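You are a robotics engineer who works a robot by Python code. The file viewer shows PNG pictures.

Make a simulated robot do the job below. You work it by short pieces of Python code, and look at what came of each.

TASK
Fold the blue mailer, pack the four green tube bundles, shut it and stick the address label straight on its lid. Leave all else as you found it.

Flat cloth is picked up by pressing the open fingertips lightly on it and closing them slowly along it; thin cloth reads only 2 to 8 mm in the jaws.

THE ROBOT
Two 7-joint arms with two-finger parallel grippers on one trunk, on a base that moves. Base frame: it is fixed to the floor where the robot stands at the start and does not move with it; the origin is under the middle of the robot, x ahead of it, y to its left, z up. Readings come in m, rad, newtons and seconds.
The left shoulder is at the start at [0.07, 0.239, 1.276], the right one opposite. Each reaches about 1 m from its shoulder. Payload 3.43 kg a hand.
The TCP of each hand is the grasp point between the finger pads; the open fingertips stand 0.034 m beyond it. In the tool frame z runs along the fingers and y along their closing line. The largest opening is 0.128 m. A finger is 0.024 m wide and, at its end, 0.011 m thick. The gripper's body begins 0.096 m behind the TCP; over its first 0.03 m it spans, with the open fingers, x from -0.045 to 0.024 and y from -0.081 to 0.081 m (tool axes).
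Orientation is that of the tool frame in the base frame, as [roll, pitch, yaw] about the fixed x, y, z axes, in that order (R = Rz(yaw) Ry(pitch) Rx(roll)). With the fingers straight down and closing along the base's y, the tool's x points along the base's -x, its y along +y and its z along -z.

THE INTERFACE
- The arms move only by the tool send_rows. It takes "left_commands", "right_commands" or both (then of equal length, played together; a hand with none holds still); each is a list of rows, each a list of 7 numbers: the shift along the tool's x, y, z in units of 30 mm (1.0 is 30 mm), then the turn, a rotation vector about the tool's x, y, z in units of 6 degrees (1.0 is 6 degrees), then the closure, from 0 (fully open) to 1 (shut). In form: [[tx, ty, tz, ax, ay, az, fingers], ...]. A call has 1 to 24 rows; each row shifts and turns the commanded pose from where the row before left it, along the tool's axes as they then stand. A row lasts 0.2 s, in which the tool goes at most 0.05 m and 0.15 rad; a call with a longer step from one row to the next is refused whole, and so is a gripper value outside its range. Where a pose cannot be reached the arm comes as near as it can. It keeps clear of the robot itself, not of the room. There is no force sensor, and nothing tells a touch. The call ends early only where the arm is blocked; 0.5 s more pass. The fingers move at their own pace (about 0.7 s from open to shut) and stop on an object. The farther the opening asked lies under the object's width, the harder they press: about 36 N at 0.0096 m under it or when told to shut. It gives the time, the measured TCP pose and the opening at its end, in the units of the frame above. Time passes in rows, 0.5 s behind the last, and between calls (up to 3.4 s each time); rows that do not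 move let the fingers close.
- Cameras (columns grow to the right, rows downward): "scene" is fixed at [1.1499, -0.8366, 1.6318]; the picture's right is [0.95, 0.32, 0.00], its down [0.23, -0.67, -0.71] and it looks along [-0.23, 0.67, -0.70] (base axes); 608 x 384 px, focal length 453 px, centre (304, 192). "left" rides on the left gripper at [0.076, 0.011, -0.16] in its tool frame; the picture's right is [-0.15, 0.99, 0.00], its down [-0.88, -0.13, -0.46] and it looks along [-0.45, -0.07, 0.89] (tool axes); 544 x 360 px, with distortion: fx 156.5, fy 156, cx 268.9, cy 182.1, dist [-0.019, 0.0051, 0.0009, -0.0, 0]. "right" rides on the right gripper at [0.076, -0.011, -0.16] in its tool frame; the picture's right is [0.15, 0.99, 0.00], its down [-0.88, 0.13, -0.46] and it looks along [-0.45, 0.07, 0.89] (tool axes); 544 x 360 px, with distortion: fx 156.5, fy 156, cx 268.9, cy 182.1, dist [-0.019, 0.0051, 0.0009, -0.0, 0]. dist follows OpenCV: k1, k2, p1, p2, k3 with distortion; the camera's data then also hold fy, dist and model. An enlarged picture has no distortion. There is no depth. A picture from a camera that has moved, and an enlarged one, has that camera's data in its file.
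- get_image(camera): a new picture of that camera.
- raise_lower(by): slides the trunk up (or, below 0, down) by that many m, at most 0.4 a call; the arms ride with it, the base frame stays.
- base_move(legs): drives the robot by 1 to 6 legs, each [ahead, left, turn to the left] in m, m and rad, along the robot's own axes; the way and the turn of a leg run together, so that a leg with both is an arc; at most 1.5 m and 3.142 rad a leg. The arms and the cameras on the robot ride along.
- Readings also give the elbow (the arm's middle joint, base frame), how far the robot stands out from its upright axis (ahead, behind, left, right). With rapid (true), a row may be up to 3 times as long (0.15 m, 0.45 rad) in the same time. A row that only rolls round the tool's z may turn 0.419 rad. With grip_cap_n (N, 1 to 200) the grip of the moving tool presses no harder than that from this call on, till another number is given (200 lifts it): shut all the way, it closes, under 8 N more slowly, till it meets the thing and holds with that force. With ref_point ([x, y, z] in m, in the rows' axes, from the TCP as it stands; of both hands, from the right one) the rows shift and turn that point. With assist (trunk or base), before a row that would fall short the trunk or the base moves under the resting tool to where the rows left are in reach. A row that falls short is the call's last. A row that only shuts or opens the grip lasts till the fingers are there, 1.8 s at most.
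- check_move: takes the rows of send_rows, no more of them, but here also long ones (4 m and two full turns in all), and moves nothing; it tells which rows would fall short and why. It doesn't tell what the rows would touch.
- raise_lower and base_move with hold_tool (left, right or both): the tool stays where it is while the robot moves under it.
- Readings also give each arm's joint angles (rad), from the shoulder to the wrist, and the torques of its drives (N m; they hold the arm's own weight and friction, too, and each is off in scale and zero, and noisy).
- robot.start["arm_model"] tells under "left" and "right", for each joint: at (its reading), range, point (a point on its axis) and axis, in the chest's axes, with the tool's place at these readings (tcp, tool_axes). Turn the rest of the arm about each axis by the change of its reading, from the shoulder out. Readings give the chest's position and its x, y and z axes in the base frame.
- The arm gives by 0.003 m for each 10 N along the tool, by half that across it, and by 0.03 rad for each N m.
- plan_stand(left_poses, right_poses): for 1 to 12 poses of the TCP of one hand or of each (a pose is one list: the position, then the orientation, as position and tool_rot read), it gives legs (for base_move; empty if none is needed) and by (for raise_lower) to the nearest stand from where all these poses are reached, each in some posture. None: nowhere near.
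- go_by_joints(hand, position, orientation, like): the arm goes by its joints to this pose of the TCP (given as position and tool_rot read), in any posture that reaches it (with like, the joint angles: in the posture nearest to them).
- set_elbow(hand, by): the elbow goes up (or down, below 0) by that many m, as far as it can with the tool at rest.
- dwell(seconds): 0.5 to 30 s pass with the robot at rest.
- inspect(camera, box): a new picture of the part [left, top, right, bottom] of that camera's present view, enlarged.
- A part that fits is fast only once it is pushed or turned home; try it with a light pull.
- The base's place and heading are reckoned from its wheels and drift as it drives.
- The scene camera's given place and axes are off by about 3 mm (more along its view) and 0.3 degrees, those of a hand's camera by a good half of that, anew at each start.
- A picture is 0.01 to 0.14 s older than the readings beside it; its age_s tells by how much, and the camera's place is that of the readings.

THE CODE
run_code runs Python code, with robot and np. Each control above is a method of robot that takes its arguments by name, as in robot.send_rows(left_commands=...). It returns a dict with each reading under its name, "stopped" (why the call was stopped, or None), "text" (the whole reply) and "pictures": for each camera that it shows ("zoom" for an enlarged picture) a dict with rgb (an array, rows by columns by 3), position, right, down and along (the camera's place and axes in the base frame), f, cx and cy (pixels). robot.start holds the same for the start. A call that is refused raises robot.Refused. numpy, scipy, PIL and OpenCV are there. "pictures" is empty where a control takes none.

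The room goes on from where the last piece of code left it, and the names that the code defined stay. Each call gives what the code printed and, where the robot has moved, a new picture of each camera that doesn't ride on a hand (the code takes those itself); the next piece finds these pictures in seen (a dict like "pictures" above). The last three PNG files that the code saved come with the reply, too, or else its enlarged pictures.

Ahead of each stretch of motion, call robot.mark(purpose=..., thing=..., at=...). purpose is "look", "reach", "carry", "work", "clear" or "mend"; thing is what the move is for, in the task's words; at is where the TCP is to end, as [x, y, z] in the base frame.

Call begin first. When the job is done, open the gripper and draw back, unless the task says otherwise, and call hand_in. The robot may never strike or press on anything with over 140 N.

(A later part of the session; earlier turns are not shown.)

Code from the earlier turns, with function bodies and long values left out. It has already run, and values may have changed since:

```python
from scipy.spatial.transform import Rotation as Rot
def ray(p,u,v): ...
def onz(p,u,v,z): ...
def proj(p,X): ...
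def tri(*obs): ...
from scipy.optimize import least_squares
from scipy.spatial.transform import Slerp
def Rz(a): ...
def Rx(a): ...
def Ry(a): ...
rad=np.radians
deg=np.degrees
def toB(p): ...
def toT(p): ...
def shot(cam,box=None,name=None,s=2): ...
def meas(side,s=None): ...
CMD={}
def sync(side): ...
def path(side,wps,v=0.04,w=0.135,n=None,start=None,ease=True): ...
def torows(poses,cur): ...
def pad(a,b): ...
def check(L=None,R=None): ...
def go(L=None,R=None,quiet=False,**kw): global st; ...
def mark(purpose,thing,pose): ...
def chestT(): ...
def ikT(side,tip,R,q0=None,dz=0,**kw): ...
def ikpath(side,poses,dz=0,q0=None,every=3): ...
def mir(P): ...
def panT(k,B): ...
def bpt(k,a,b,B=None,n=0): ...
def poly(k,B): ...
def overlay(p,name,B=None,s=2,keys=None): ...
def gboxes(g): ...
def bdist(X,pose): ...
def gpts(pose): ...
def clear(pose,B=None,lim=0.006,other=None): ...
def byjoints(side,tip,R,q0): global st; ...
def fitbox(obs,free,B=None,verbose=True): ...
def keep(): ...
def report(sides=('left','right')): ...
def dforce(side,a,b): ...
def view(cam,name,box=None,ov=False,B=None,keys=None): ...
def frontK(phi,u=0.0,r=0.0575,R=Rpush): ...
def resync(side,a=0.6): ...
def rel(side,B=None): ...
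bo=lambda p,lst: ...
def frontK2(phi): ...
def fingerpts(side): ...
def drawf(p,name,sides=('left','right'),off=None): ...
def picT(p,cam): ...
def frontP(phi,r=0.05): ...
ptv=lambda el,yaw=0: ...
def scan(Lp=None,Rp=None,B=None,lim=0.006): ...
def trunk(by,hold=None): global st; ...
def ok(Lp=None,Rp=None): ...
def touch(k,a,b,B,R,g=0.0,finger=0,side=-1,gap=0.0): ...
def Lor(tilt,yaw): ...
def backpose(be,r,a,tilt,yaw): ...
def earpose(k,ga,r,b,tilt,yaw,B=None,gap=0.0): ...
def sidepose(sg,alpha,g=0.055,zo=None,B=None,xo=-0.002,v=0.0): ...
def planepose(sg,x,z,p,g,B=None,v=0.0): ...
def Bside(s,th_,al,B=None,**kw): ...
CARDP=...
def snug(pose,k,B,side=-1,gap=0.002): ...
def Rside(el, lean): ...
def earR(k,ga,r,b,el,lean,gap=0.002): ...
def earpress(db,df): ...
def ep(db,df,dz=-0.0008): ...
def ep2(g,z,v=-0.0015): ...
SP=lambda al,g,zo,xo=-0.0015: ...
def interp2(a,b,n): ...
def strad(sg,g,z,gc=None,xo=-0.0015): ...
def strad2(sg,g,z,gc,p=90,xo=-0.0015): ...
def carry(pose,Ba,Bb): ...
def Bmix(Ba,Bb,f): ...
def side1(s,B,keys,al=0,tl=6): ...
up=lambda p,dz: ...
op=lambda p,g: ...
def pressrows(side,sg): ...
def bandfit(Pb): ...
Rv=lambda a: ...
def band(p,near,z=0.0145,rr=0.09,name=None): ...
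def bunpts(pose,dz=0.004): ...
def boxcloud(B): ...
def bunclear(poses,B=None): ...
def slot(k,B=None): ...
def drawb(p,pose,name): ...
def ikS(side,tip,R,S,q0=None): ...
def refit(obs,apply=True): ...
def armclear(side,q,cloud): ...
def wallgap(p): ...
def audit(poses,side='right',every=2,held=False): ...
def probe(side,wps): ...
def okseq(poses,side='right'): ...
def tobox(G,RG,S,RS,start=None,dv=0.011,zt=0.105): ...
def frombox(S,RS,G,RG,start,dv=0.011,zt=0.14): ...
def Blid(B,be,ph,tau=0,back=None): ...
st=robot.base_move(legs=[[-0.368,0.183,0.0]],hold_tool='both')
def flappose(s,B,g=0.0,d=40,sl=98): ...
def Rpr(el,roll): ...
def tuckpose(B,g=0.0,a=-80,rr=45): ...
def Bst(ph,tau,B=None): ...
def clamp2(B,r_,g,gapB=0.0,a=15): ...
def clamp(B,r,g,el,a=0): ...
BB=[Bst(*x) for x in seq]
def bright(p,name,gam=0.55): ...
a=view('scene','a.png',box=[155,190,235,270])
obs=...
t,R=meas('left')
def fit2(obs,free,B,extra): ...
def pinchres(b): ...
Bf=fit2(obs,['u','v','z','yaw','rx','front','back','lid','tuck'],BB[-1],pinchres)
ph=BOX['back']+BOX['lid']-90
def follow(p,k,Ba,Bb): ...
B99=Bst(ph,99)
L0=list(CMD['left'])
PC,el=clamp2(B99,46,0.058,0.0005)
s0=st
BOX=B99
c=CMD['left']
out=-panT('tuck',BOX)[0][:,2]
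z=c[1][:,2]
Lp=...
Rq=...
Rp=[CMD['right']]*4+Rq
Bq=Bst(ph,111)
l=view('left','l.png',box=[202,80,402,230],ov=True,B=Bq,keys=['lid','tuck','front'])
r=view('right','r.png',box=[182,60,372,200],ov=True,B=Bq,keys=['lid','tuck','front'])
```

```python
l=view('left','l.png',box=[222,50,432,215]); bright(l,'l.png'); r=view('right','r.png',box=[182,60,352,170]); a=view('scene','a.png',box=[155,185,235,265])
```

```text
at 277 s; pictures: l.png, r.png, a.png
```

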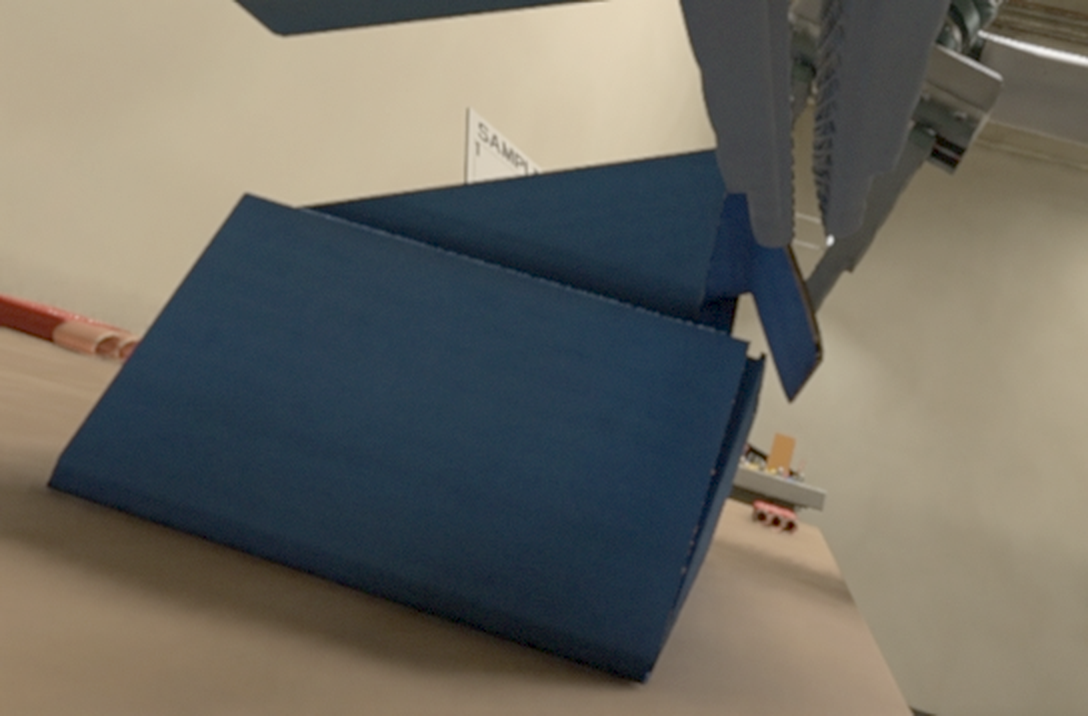

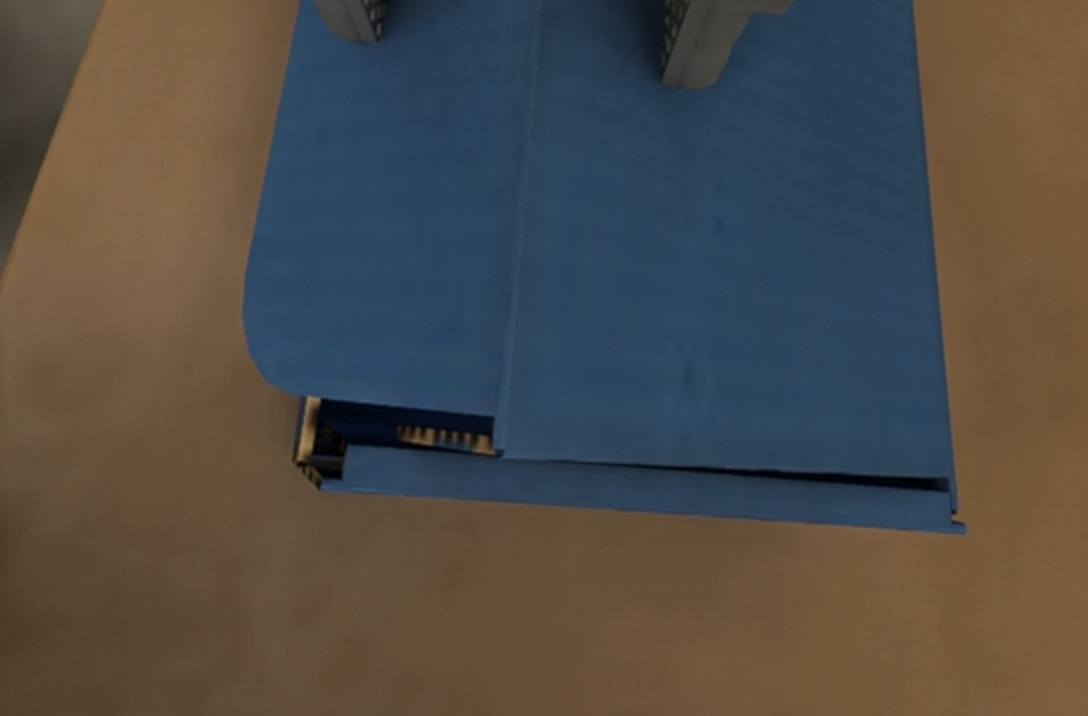

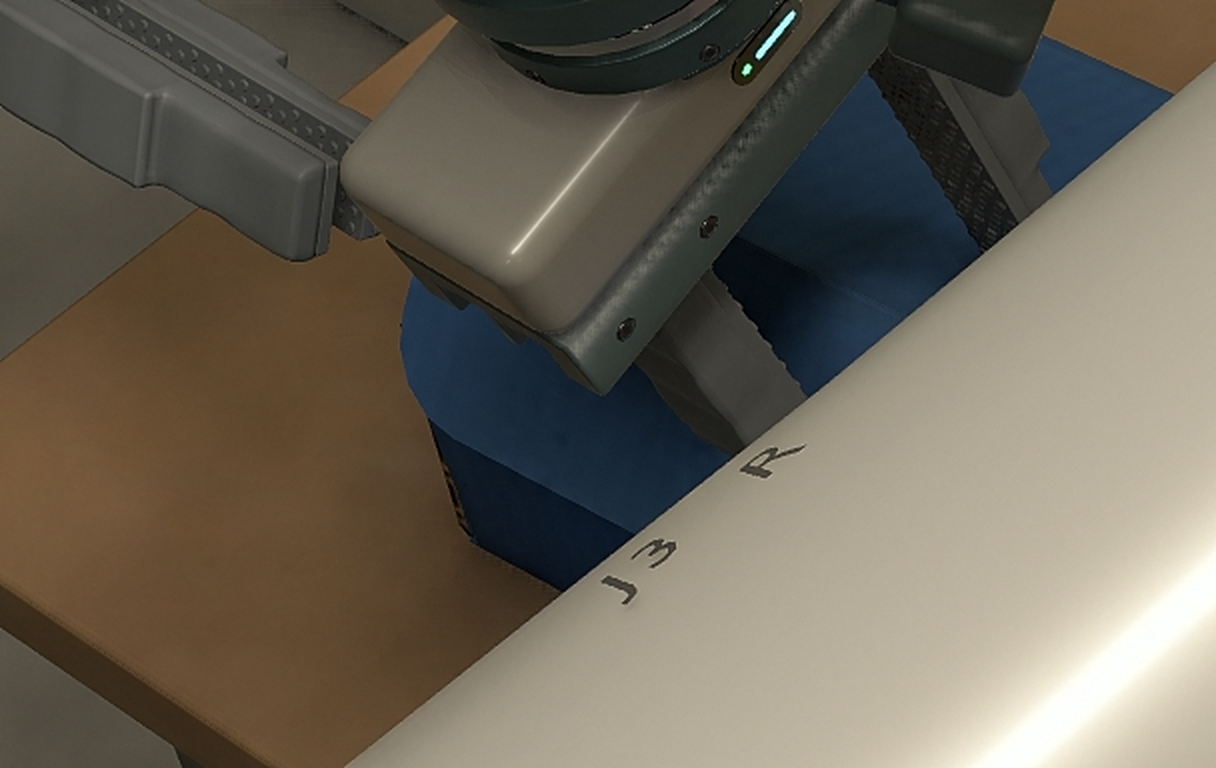

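```python
obs=[(r,'front',115,-154,303,461),(r,'owR',196.5,-77.5,322,489),(r,'owR',196.5,77,964,531),(r,'lid',107,301,501,453),(r,'tuck',102,352,300,394),(r,'lid',107,153,948,478),(r,'tuck',82,372,243,310),
(l,'base',-118,76.5,52,482),(l,'base',-118,-76.5,645,678),(l,'owL',-196.5,77,246,197),(l,'owL',-196.5,-77.5,748,345),(l,'front',-115,-154,761,355),(l,'tuck',82,372,791,399),(l,'tuck',-82,372,820,358),(l,'tuck',102,301,751,292),(a,'base',-118,-76.5,472,539),(a,'tuck',-82,372,428,418)]
Bf=fit2(obs,['u','v','z','yaw','rx','front','back','lid','tuck'],dict(Bst(62,75),c=np.array([0.013,0.05,-0.003])),lambda b:np.zeros(1)); print('phi',Bf['back']+Bf['lid']-90)
overlay(r,'r.png',Bf,keys=['lid','tuck','front','topR','flR']); overlay(l,'l.png',Bf,keys=['lid','tuck','front','owL','flL'])
t,R=meas('right'); print(clear([t,R,0.058],Bf,0.01))
print(tri((l,791/2,399/2),(r,243/2,310/2)),tri((l,820/2,358/2),(a,428/2,418/2)),tri((l,751/2,292/2),(r,497/2,415/2)),bpt('tuck',82,372,Bf),bpt('tuck',-82,372,Bf),bpt('tuck',102,301,Bf))
```

```text
{'u': -2.9, 'v': 47.5, 'z': -2.2, 'yaw': 3.7, 'rx': 0.1, 'front': 86.5, 'back': 91.6, 'lid': 61.3, 'tuck': 80.3} [1.4 1.  0.3 0.6 2.  0.9 4.8 1.8 0.9 1.5 1.  0.9 0.3 1.2 2.9 0.9 5.7] [0.]
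phi 62.954589515913824
[('lid', 'f-tip', 2.9), ('tuck', 'f+tip', 3.6)]
(array([ 0.0902, -0.0463,  0.0851]), [0.0005, 0.0005]) (array([-0.0869, -0.0572,  0.0819]), [0.0002, 0.0002]) (array([ 0.1021, -0.0053,  0.1399]), [0.0008, 0.0008]) [ 0.0855 -0.0471  0.0844] [-0.0781 -0.0578  0.0844] [ 0.1027 -0.0035  0.1414]
at 277 s; pictures: r.png, l.png
```

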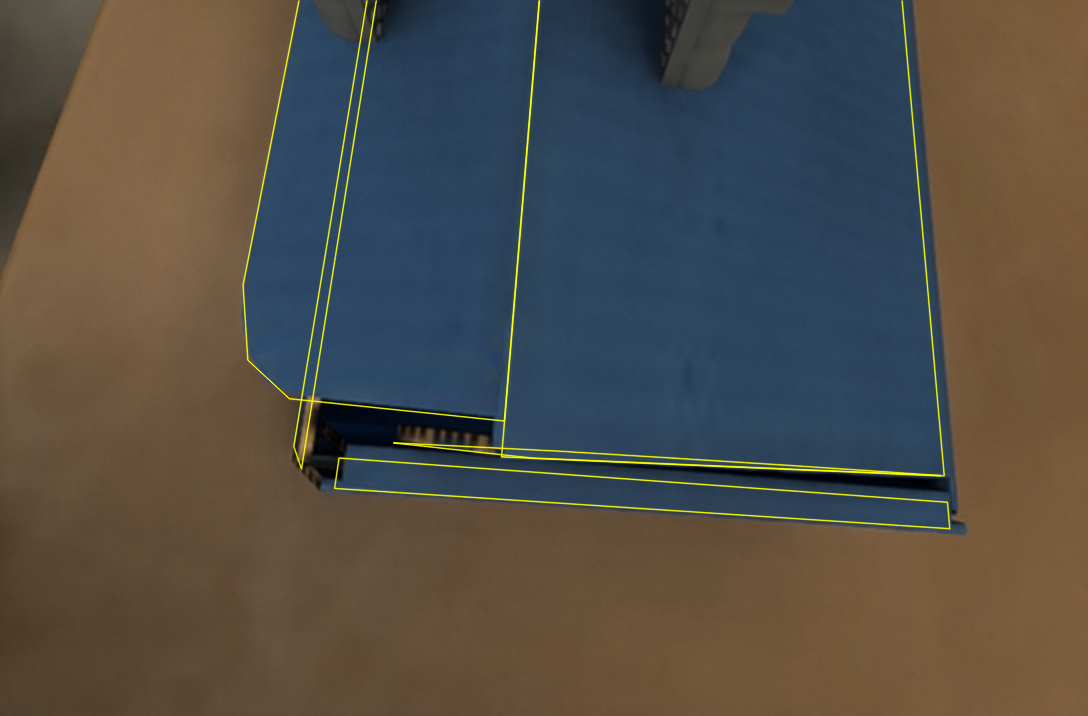

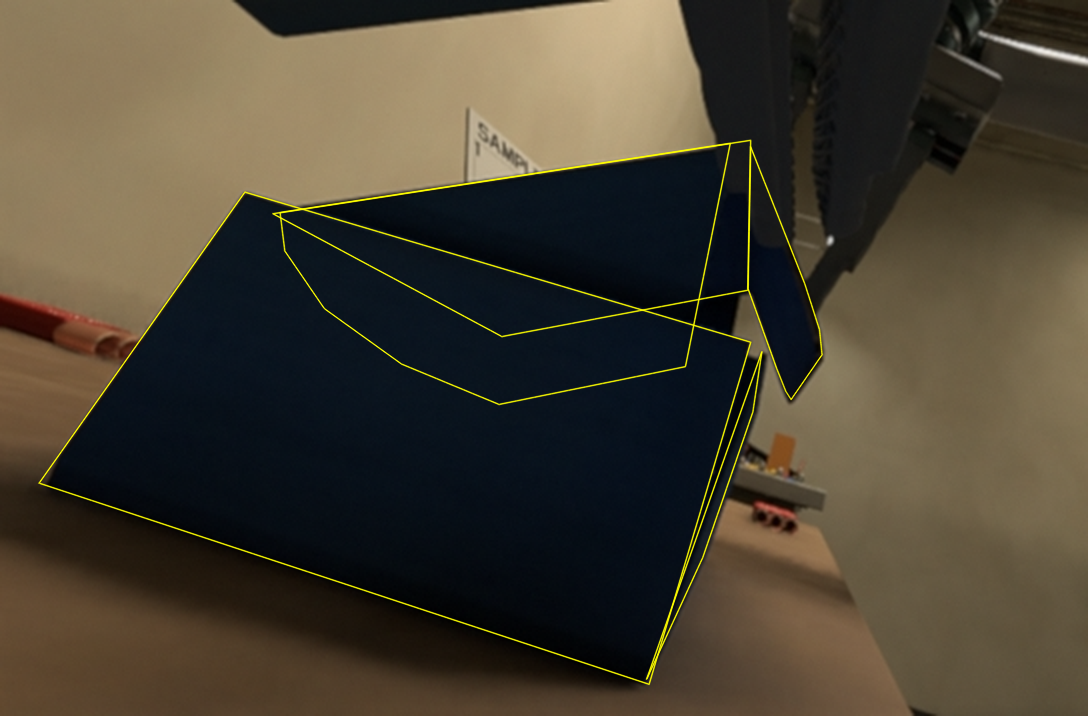

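```python
BOX=Bf; resync('left',0.6)
pre=tuckpose(BOX,0.018,a=-116,rr=41); pin=tuckpose(BOX,0.016,a=-80,rr=41)
Lp=path('left',[(pre[0],pre[1],0.018,0.012),(*pin,0.018)],v=0.02,w=0.1)
print(len(Lp),ok(Lp,None),scan(Lp,None,BOX,0.004))
mark('mend','blue mailer: tuck flap',pin)
go(L=Lp+[[pin[0],pin[1],0.0]],grip_cap_n=30)
l=view('left','l.png',box=[222,50,432,215],ov=True,keys=['lid','tuck','front','owL','flL'])
```

```text
3 L [('flL', 'f+tip', 3.6)] R []
4 L [('flL', 'f+tip', 3.7)] R []
5 L [('flL', 'f+tip', 4.0)] R []
6 True 3
left tip [-78.3 -40.7 107.6] dev [-1.  -0.8 -0.9] rot [ 0.19  0.02 -0.1 ] w 0.0017 q [ 0.38  0.64 -0.55  1.56  2.28 -1.1  -0.92] el [-0.46 -0.38  0.13]
right tip [ 26.7  -6.7 118.9] dev [-0.8 -0.6 -0.5] rot [ 0.24 -0.17  0.19] w 0.0578 q [ 1.74  0.27 -1.97  1.92  1.28 -1.22  0.18] el [ 0.34 -0.11  0.5 ]
t 279.2 chest z 1.249 None {"left joints allow a turn about the tool's z of": [2.269, -4.189]}
at 279 s; pictures: scene, l.png
```

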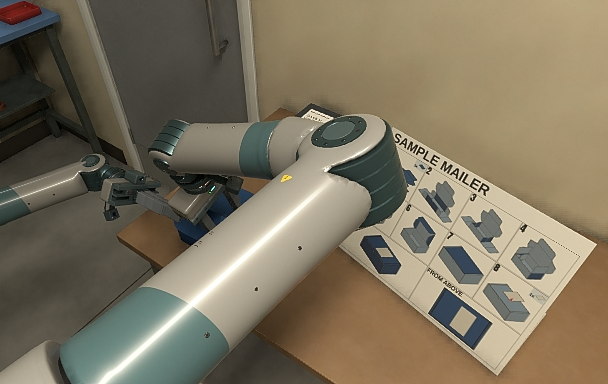

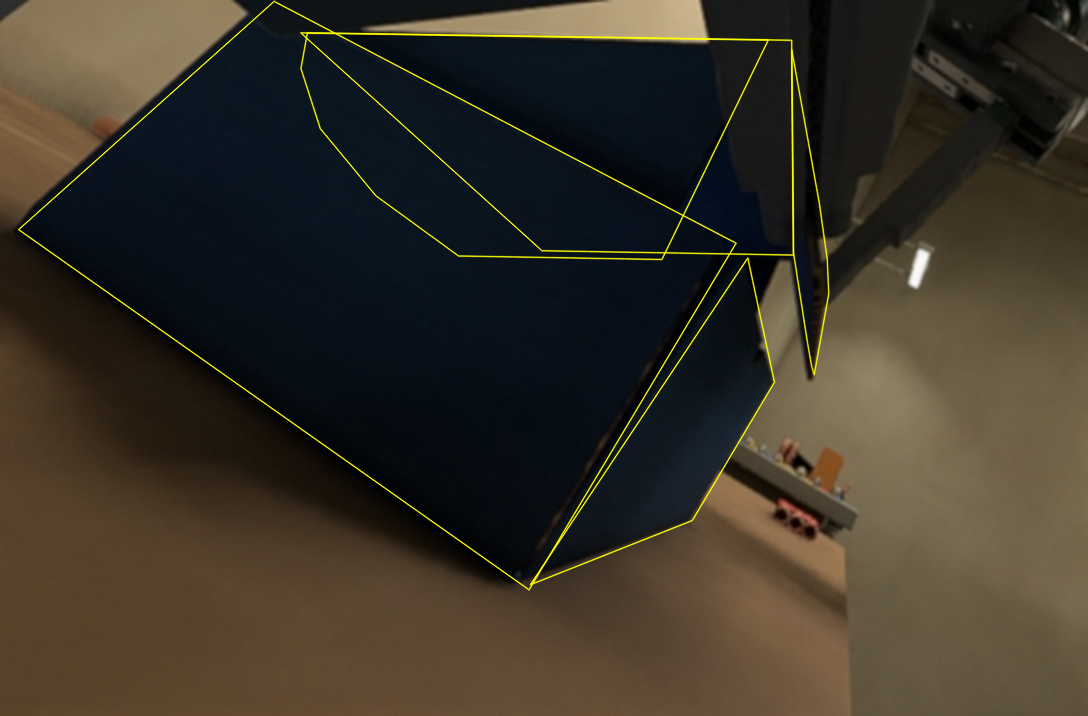

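```python
L0=list(CMD['left']); Ba=dict(BOX)
BT=dict(BOX,c=np.array([-0.007,0.022,BOX['c'][2]]),yaw=0.0,back=87.0,rx=0.0); BT=Bst(57,100,BT)
def mixall(Ba,Bb,f,fl=None):
    B=Bmix(Ba,Bb,f); B['back']=Ba['back']+(Bb['back']-Ba['back'])*f
    pa=Ba['back']+Ba['lid']-90; pb=Bb['back']+Bb['lid']-90
    return Bst(pa+(pb-pa)*(fl if fl is not None else f),Ba['tuck']+(Bb['tuck']-Ba['tuck'])*f,B)
fs=[0,0,0.04,0.14,0.3,0.48,0.66,0.82,0.94,1]
BB=[mixall(Ba,BT,f,min(1,2*f)) for f in fs]; Lp=[follow(L0,'tuck',Ba,b) for b in BB]
Rb_=Rx(rad(-8))@Rv(-90); c=CMD['right']
STOP=np.array([BT['c'][0],BT['c'][1]+0.0778+0.012,0.006])
sl=Slerp([0,1],Rot.from_matrix([c[1],Rb_]))
Rp=path('right',[(c[0]+[0,-0.006,0.05],sl(.05).as_matrix(),0.06,0.028),(np.array([0.015,0.045,0.18]),sl(.45).as_matrix(),0.07),(STOP+[0,0.028,0.11],sl(.92).as_matrix(),0.08),(STOP+[0,0.022,0.03],Rb_,0.08),(STOP+[0,0.014,0],Rb_,0.08,0.02)],v=0.04,w=0.14)
print(len(Rp),ok(Lp,Rp)); ikpath('right',Rp)
for i,rp in enumerate(Rp):
    b=BB[min(i,len(BB)-1)]; lp=Lp[min(i,len(BB)-1)]; x=clear(rp,b,0.008,other=lp); y=[k for k in clear(lp,b,0.008) if k[0]!='tuck']
    if x or (y and i<len(BB)): print(i,x,y)
print(min(min(bdist(CARDP,p).values()) for p in Rp))
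```

```text
17 True
0 [ 1.74  0.28 -1.92  1.91  1.32 -1.26  0.16] 0.0 0.6 [ 0.34 -0.11  0.51]
3 [ 1.74  0.27 -1.81  1.82  1.46 -1.39  0.31] 0.0 0.61 [ 0.34 -0.11  0.51]
6 [ 1.7   0.2  -1.76  1.52  1.58 -1.47  0.46] 0.0 0.53 [ 0.31 -0.1   0.5 ]
9 [ 1.62  0.07 -1.73  1.08  1.66 -1.53  0.54] 0.0 0.47 [ 0.25 -0.1   0.46]
12 [ 1.5  -0.1  -1.66  0.59  1.66 -1.57  0.59] 0.0 0.3 [ 0.18 -0.11  0.41]
15 [ 1.34 -0.15 -1.61  0.45  1.56 -1.48  0.61] 0.0 0.26 [ 0.16 -0.12  0.35]
16 [ 1.33 -0.14 -1.6   0.47  1.54 -1.48  0.63] 0.0 0.26 [ 0.16 -0.12  0.35]
2 [] [('flL', 'f+', 8.0)]
3 [] [('flL', 'f+', 7.3)]
4 [] [('flL', 'f+', 6.4)]
5 [] [('flL', 'f+tip', 5.9)]
6 [] [('flL', 'f+tip', 4.0)]
7 [] [('flL', 'f+tip', 2.3)]
8 [] [('flL', 'f+tip', 1.0)]
9 [] [('flL', 'f+tip', 0.4)]
16 [('table', np.float64(6.3))] [('flL', 'f+tip', 0.4)]
0.13350711434646775
at 279 s; pictures: scene
```

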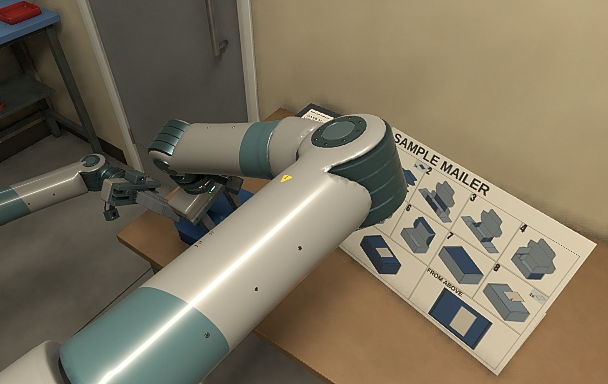

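```python
mark('mend','blue mailer: tuck flap',Lp[-1])
go(L=Lp,R=Rp)
Bq=Bst(57,100,dict(BT,c=BT['c']+[0,0.006,0],back=91.5))
l=view('left','l.png',box=[222,50,432,215],ov=True,B=Bq,keys=['lid','tuck','front','owL','flL']); r=view('right','r.png',box=[132,0,412,220],ov=True,B=Bq,keys=['lid','tuck','topL','topR']); a=view('scene','a.png',box=[150,160,330,310],ov=True,B=Bq,keys=['lid','tuck','front','owR'])
```

```text
left tip [-87.3 -37.3 115.4] dev [-0.3  0.6 -1.5] rot [-0.57  0.21  0.45] w 0.0017 q [ 0.41  0.62 -0.52  1.52  2.28 -1.2  -1.13] el [-0.46 -0.37  0.13]
right tip [ -9.2 126.9   6.8] dev [-2.2  1.1  0.8] rot [0.26 0.03 0.42] w 0.0795 q [ 1.4  -0.12 -1.88  0.55  1.81 -1.38  0.66] el [ 0.17 -0.11  0.37]
t 283.9 chest z 1.251 None {"left joints allow a turn about the tool's z of": [2.094, -4.538], "right joints allow a turn about the tool's z of": [2.269, -3.665]}
at 284 s; pictures: scene, l.png, r.png, a.png
```

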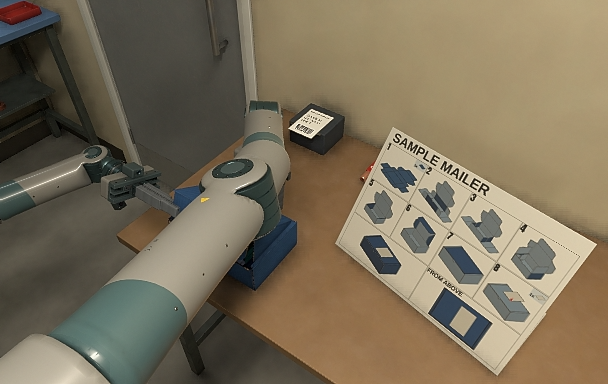

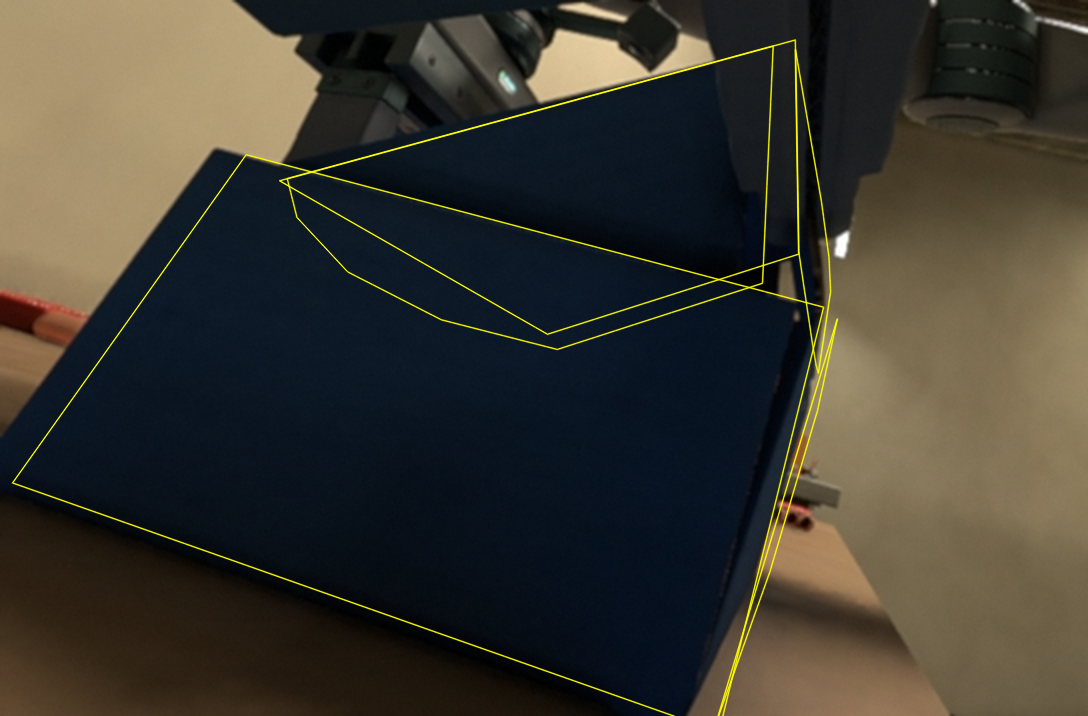

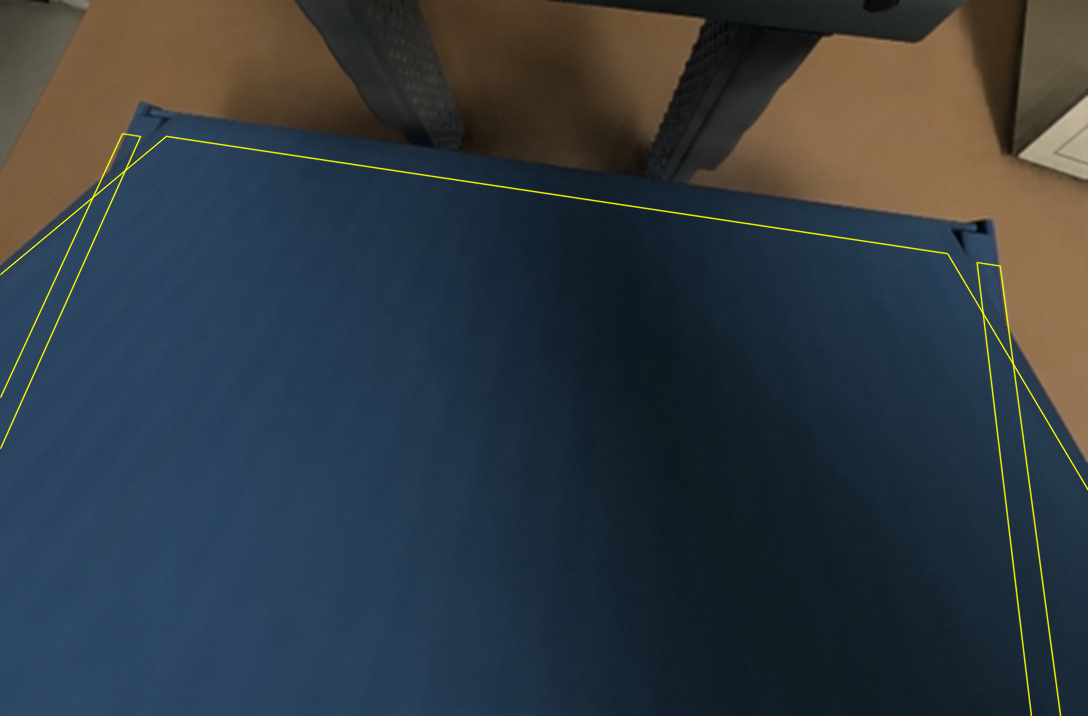

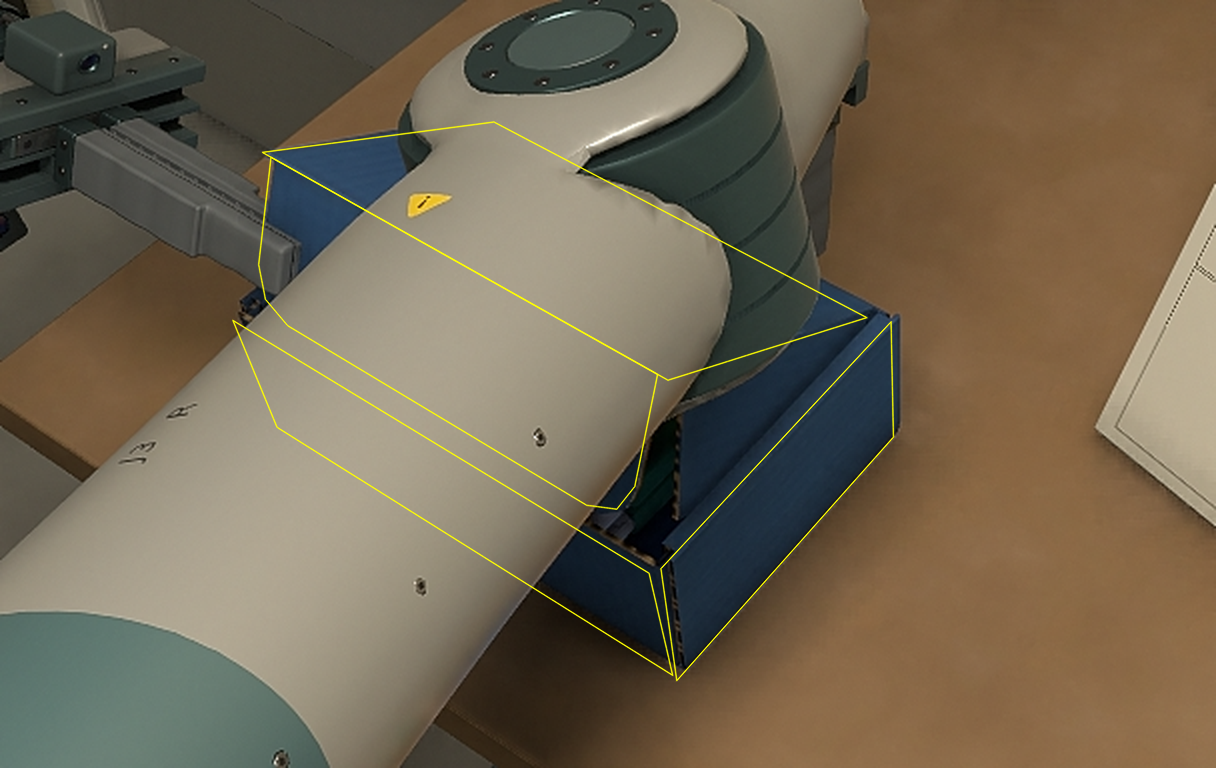

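```python
l=view('left','l.png',box=[222,20,462,210]); bright(l,'l.png'); r=view('right','r.png',box=[132,100,412,220]); a=view('scene','a.png',box=[160,175,305,295]); bright(a,'a.png',0.7)
```

```text
at 284 s; pictures: l.png, r.png, a.png
```

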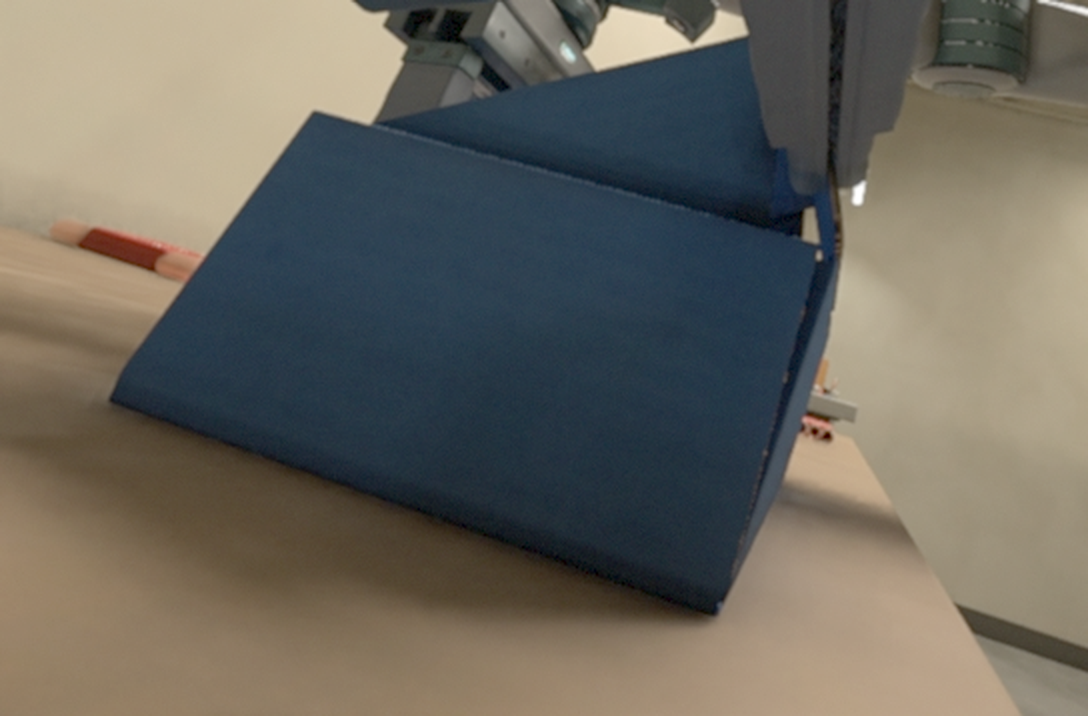

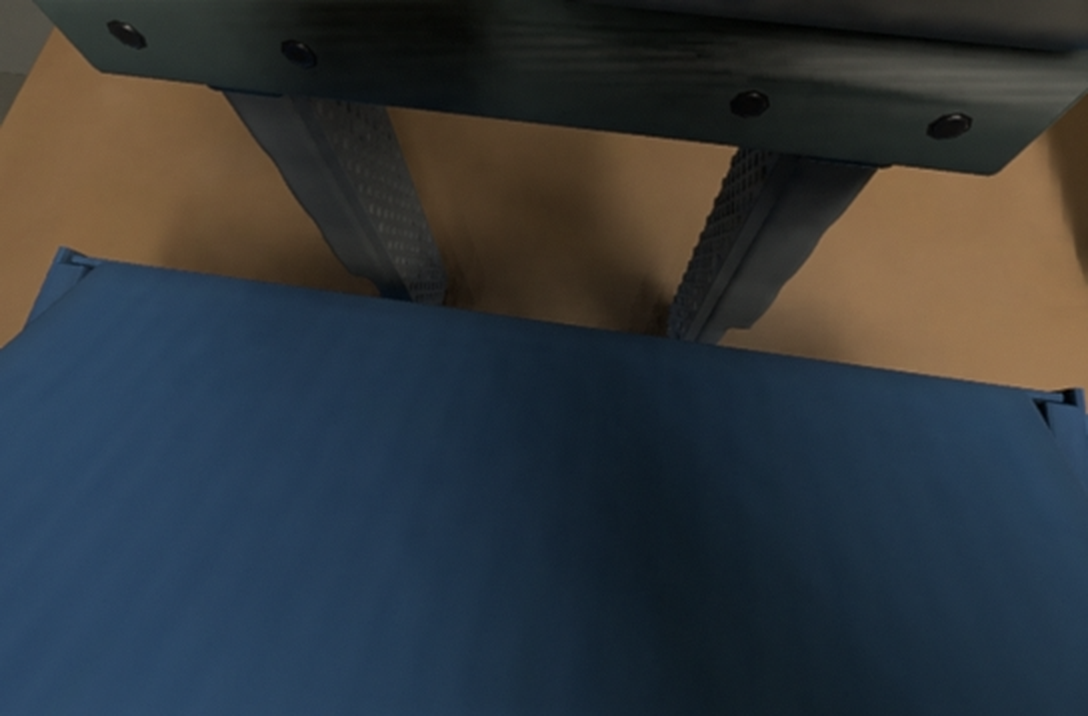

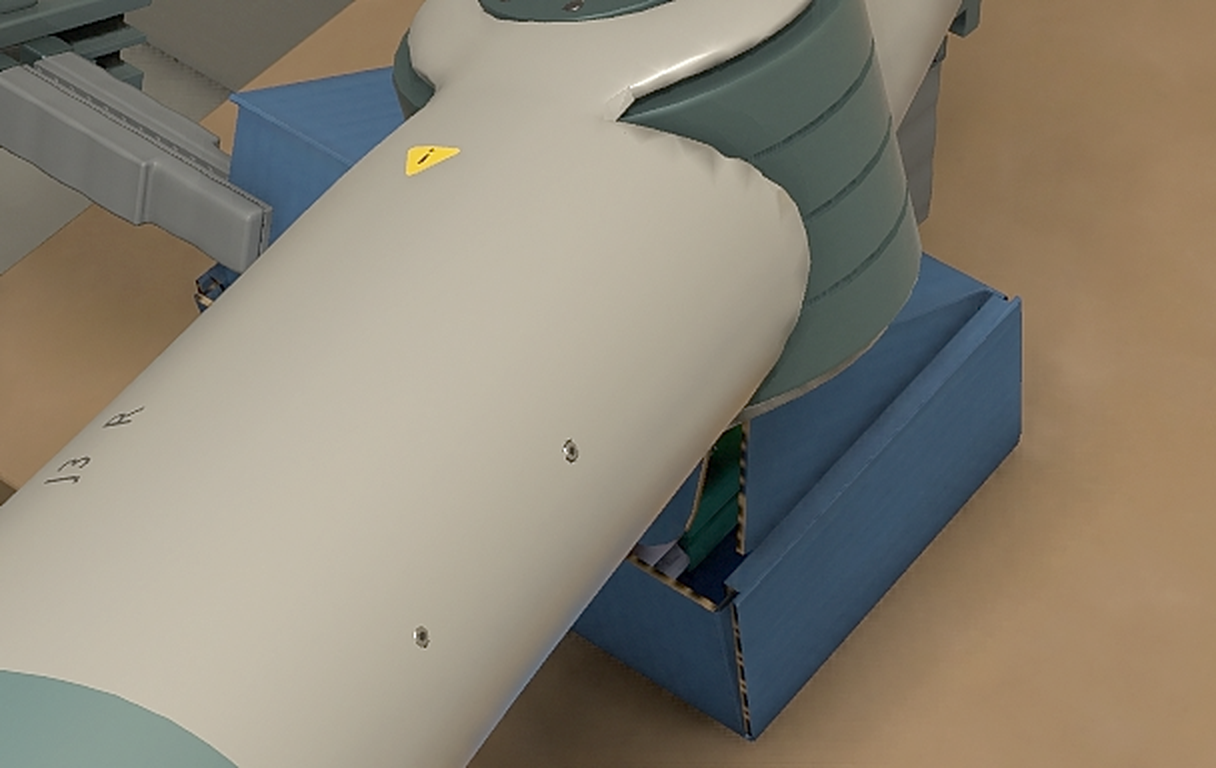

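```python
obs=[(l,'base',-118,76.5,113,397),(l,'base',-118,-76.5,715,608),(l,'owL',-196.5,77,316,114),(l,'owL',-196.5,-77.5,815,250),(l,'tuck',102,301,815,207),
(r,'owL',-196.5,77,62,249),(r,'owR',196.5,77,1079,392),(r,'back',-115,153,72,258),(r,'back',115,153,1062,398),
(a,'lid',-107,301,234,98),(a,'owR',196.5,77,1018,301),(a,'base',118,76.5,1019,439),(a,'base',118,-76.5,752,735),(a,'front',115,-154,716,606),(a,'owR',196.5,-77.5,735,600),(a,'front',-115,-154,197,297),(a,'tuck',86,372,662,546),(a,'flR',176,270,741,552)]
t,R=meas('left')
def pinchres(b):
    Rk,tk=panT('tuck',b); y=Rk.T@(t-tk); return np.array([y[2]*1000,(y[1]-0.342)*200,2*deg(np.arcsin(Rk[:,1]@R[:,1]))])
Bf=fit2(obs,['u','v','z','yaw','rx','ry','front','back','lid','tuck'],Bq,pinchres); print('phi',Bf['back']+Bf['lid']-90)
def margin(B):
    h=bpt('lid',0,153,B); return np.linalg.norm(bpt('front',0,-154,B)-h)*1000-2.4-np.linalg.norm(bpt('tuck',0,372,B)-h)*1000
print(bpt('tuck',0,372,Bf),bpt('front',0,-154,Bf),bpt('lid',0,301,Bf),bpt('lid',0,153,Bf),bpt('base',0,76.5,Bf),bpt('base',0,-76.5,Bf),margin(Bf))
overlay(a,'a.png',Bf,keys=['lid','tuck','front','owR','flR']); overlay(l,'l.png',Bf,keys=['lid','tuck','front','owL','flL'])
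```

```text
{'u': -7.5, 'v': 34.4, 'z': -3.0, 'yaw': 0.1, 'rx': -0.1, 'ry': 0.0, 'front': 85.6, 'back': 91.7, 'lid': 57.3, 'tuck': 97.7} [0.2 0.7 0.9 1.8 1.3 1.1 0.2 0.9 1.6 0.5 2.2 0.9 1.9 1.3 0.3 0.3 4.7 2.1] [-3.9 -0.4  0.2]
phi 59.02122158585226
[-0.0073 -0.0462  0.0845] [-0.0073 -0.0479  0.0744] [-0.0074 -0.0181  0.1497] [-0.0076  0.1087  0.0734] [-0.0077  0.1109 -0.0031] [-0.0073 -0.0421 -0.0029] -1.052118881853005
at 284 s; pictures: a.png, l.png
```

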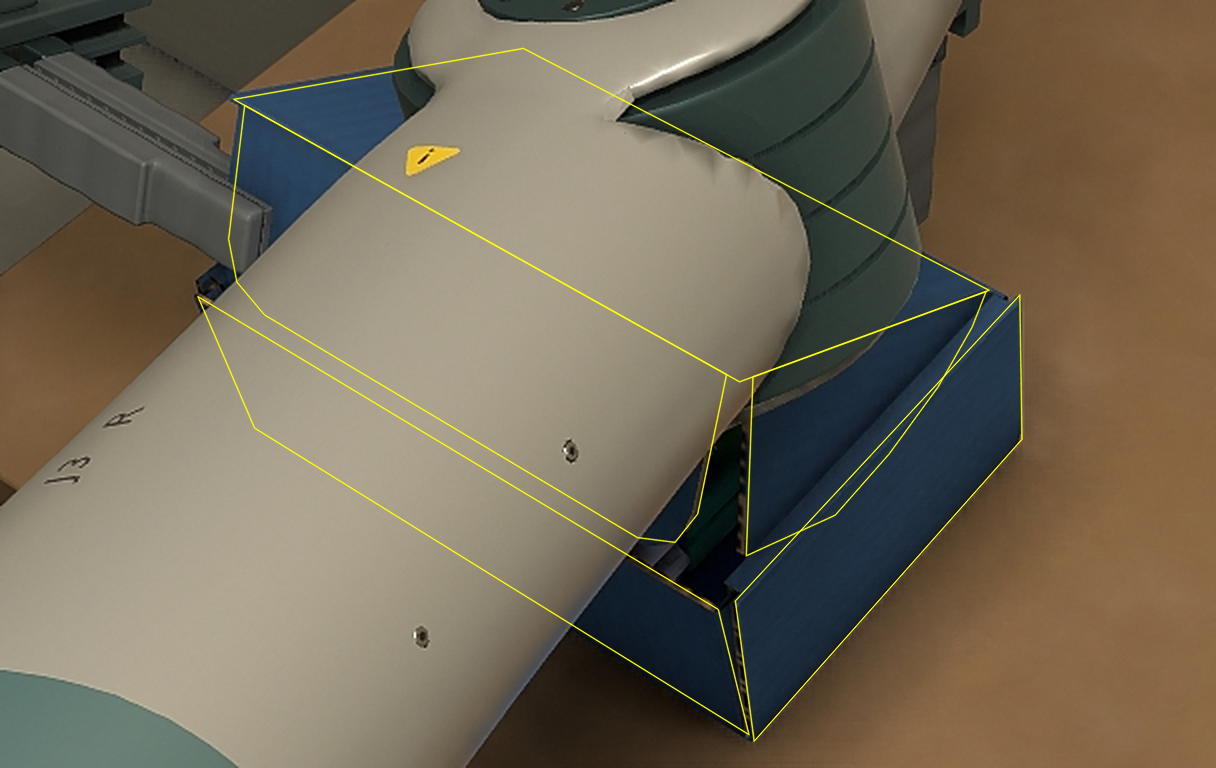

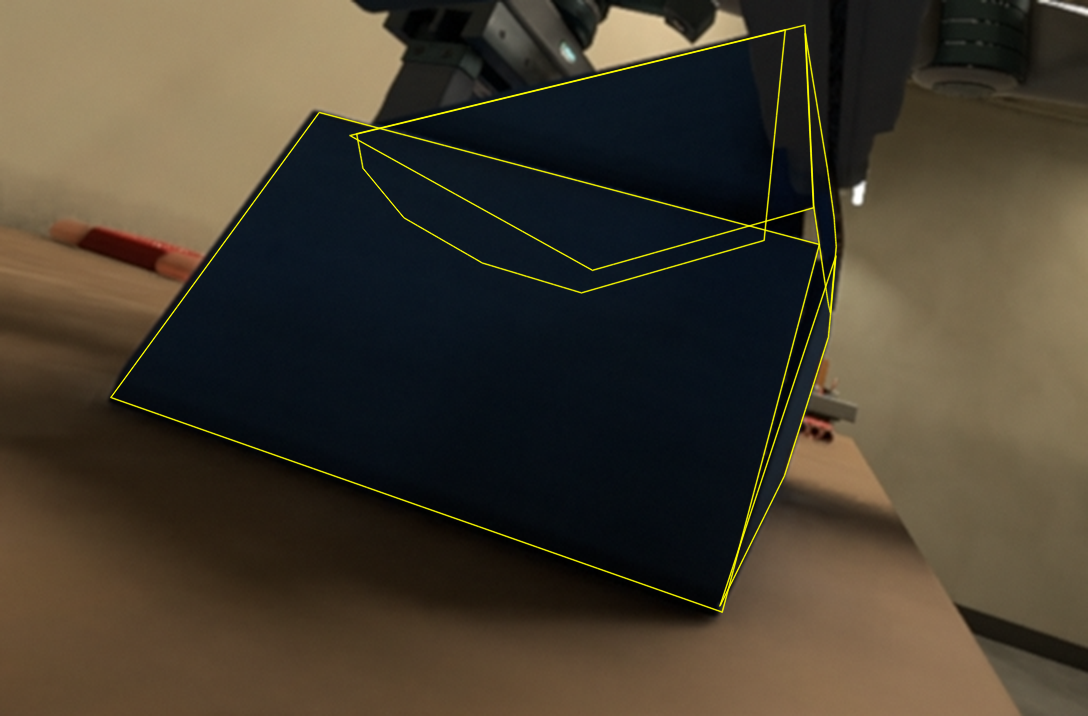

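```python
BOX=Bf; L0=list(CMD['left']); c=CMD['right']; ph=BOX['back']+BOX['lid']-90
Rp=[[c[0]+[0,-d,0],c[1],c[2]] for d in(0.003,0.006,0.0085,0.010)]
Lp=[follow(L0,'tuck',BOX,Bst(ph,BOX['tuck']+d)) for d in(0.5,1,1.5,2)]
mark('work','blue mailer: tuck flap',Rp[-1]); s0=st
go(L=Lp,R=Rp); print(dforce('right',s0,st)[0],dforce('left',s0,st)[0])
l=view('left','l.png',box=[242,110,322,190]); bright(l,'l.png'); r=view('right','r.png',box=[132,100,412,220]); a=view('scene','a.png',box=[220,215,305,295]); bright(a,'a.png',0.7)
```

```text
left tip [-87.4 -37.8 115.1] dev [-0.4 -1.1 -1.1] rot [-0.39  0.25 -0.07] w 0.0016 q [ 0.42  0.62 -0.52  1.51  2.27 -1.22 -1.16] el [-0.45 -0.37  0.13]
right tip [ -9.7 119.3   7.2] dev [-2.7  3.5  1.2] rot [ 0.84  0.03 -0.15] w 0.0795 q [ 1.42 -0.08 -1.88  0.67  1.8  -1.36  0.74] el [ 0.19 -0.11  0.37]
t 285.0 chest z 1.251 None {"left joints allow a turn about the tool's z of": [1.92, -4.538], "right joints allow a turn about the tool's z of": [2.269, -3.665]}
[-0.7585 -6.7295 -0.9976] [ 3.9275  7.4329 -2.1597]
at 285 s; pictures: scene, l.png, r.png, a.png
```

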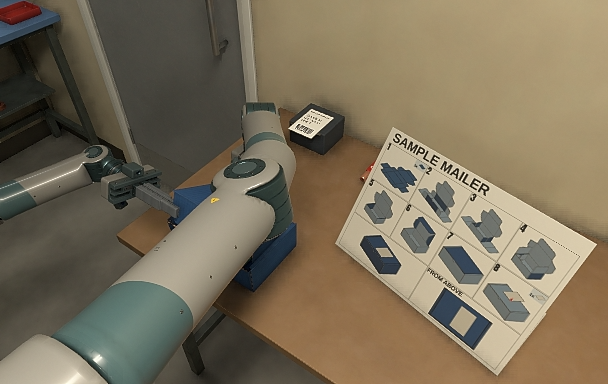

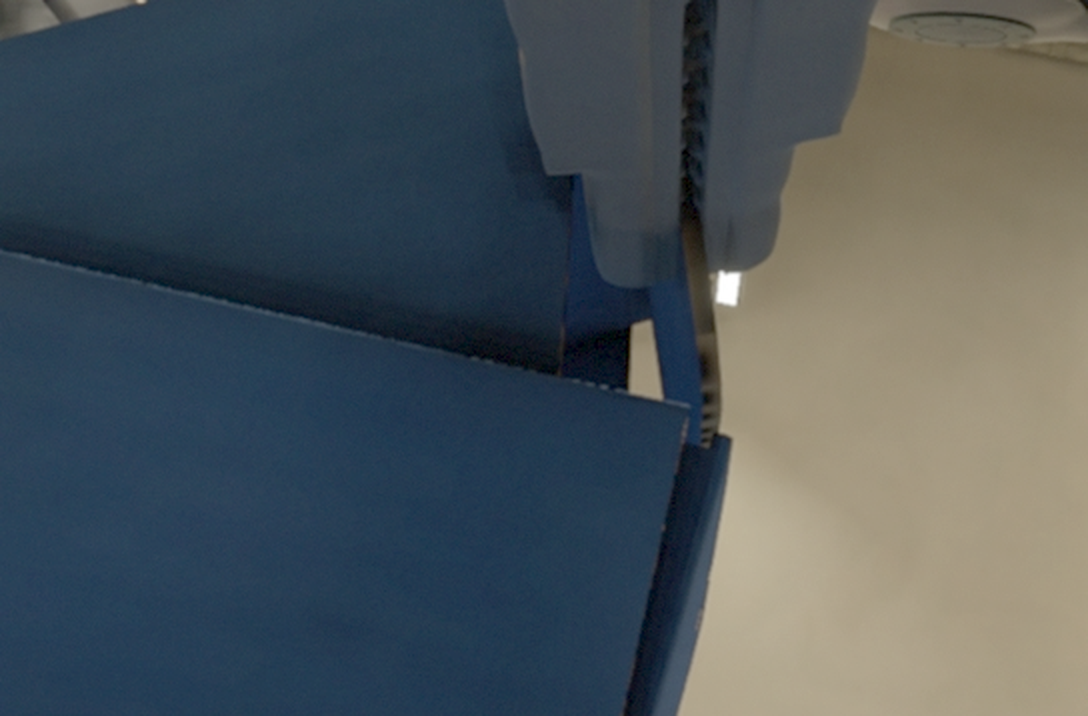

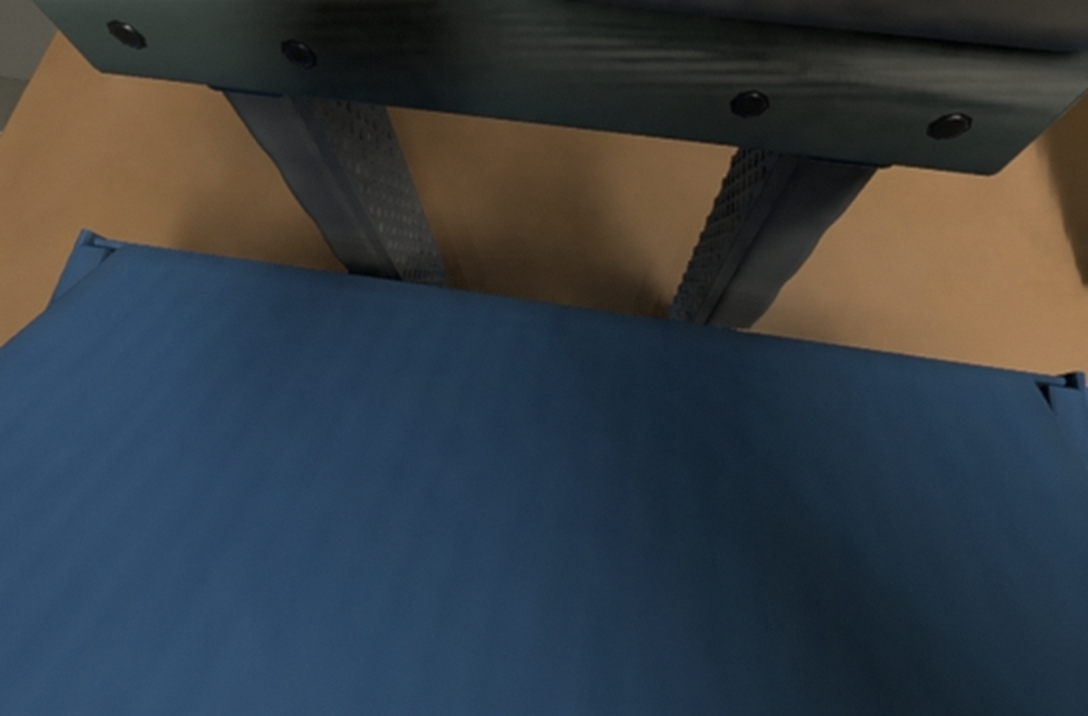

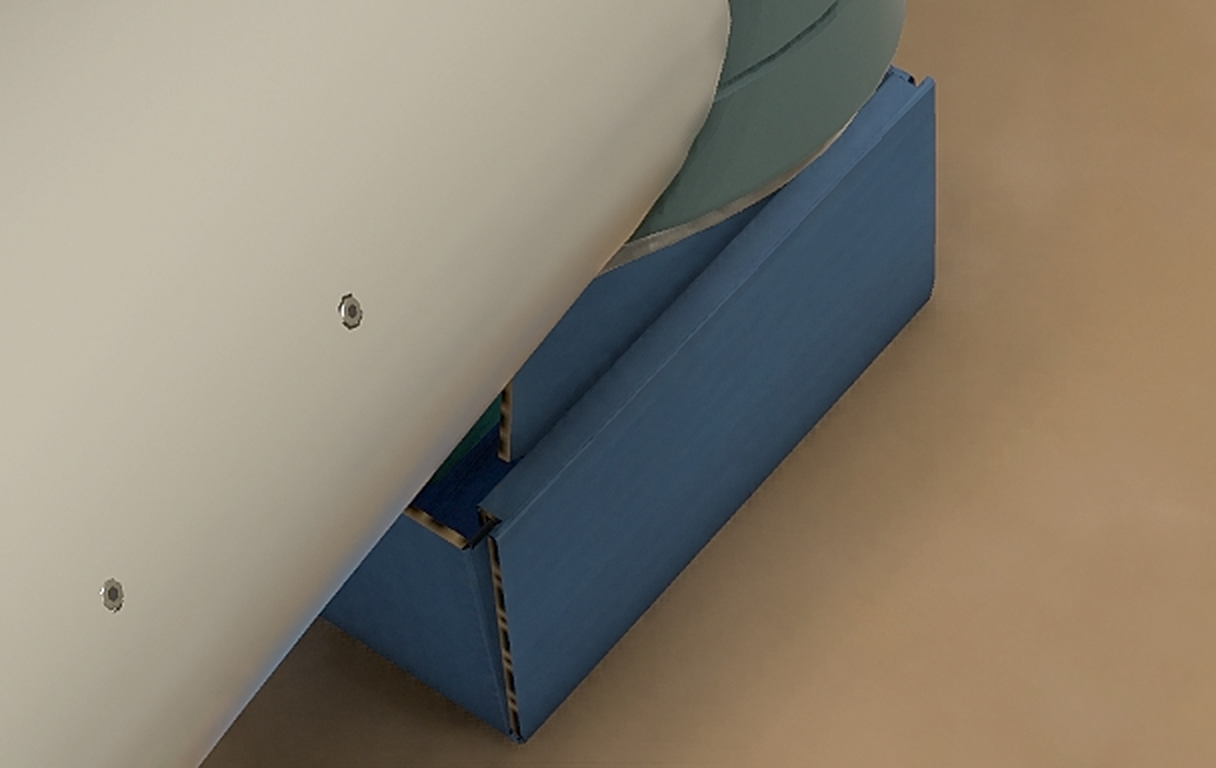

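```python
t,R=meas('left')
def onu(p,U,V,u): o,d=ray(p,U/2,V/2); return o+d*(u-o[0])/d[0]
cu=-0.0075
def handpix(x,y,u):
    X=t+R@np.array([x,y,0]); X=X+R[:,2]*(u-X[0])/R[0,2]; return np.round(proj(l,X)[0]*2),X
for x,du in[(0.030,-0.086),(0.032,-0.086),(0.034,-0.086),(0.024,-0.096),(0.012,-0.102),(0.032,-0.05),(0.032,0.0)]: print(x,du,handpix(x,0,cu+du))
W=onu(l,719,437,cu-0.115); print('front top',W,R.T@(W-t)); W2=onu(l,688,405,cu-0.119); print('side wall top corner',W2)
print('scene front top right',onz(a,467/2,545/2,0.0744),'rear',onz(a,931/2,80/2,0.0765))
print('hinge L,R',onz(r,95/2,241/2,0.0745),onz(r,1062/2,381/2,0.0745),'wall ends',onz(r,84/2,232/2,0.0765),onz(r,1082/2,374/2,0.0765))
l3=view('left','l.png',box=[255,125,295,165]); bright(l3,'l.png',0.5)
```

```text
0.03 -0.086 (array([730., 391.]), array([-0.0935, -0.0487,  0.0872]))
0.032 -0.086 (array([733., 406.]), array([-0.0935, -0.0494,  0.0854]))
0.034 -0.086 (array([735., 421.]), array([-0.0935, -0.0502,  0.0835]))
0.024 -0.096 (array([726., 326.]), array([-0.1035, -0.0465,  0.0929]))
0.012 -0.102 (array([713., 223.]), array([-0.1095, -0.0422,  0.1041]))
0.032 -0.05 (array([722., 461.]), array([-0.0575, -0.0495,  0.0852]))
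0.032 0.0 (array([711., 516.]), array([-0.0075, -0.0495,  0.085 ]))
front top [-0.1225 -0.0486  0.0747] [ 0.0418  0.0046 -0.0349]
side wall top corner [-0.1265 -0.0447  0.0764]
scene front top right [ 0.1069 -0.0527  0.0744] rear [0.1134 0.1048 0.0765]
hinge L,R [-0.1192  0.1063  0.0745] [0.1091 0.1042 0.0745] wall ends [-0.1211  0.1076  0.0765] [0.112  0.1059 0.0765]
at 285 s; pictures: l.png
```

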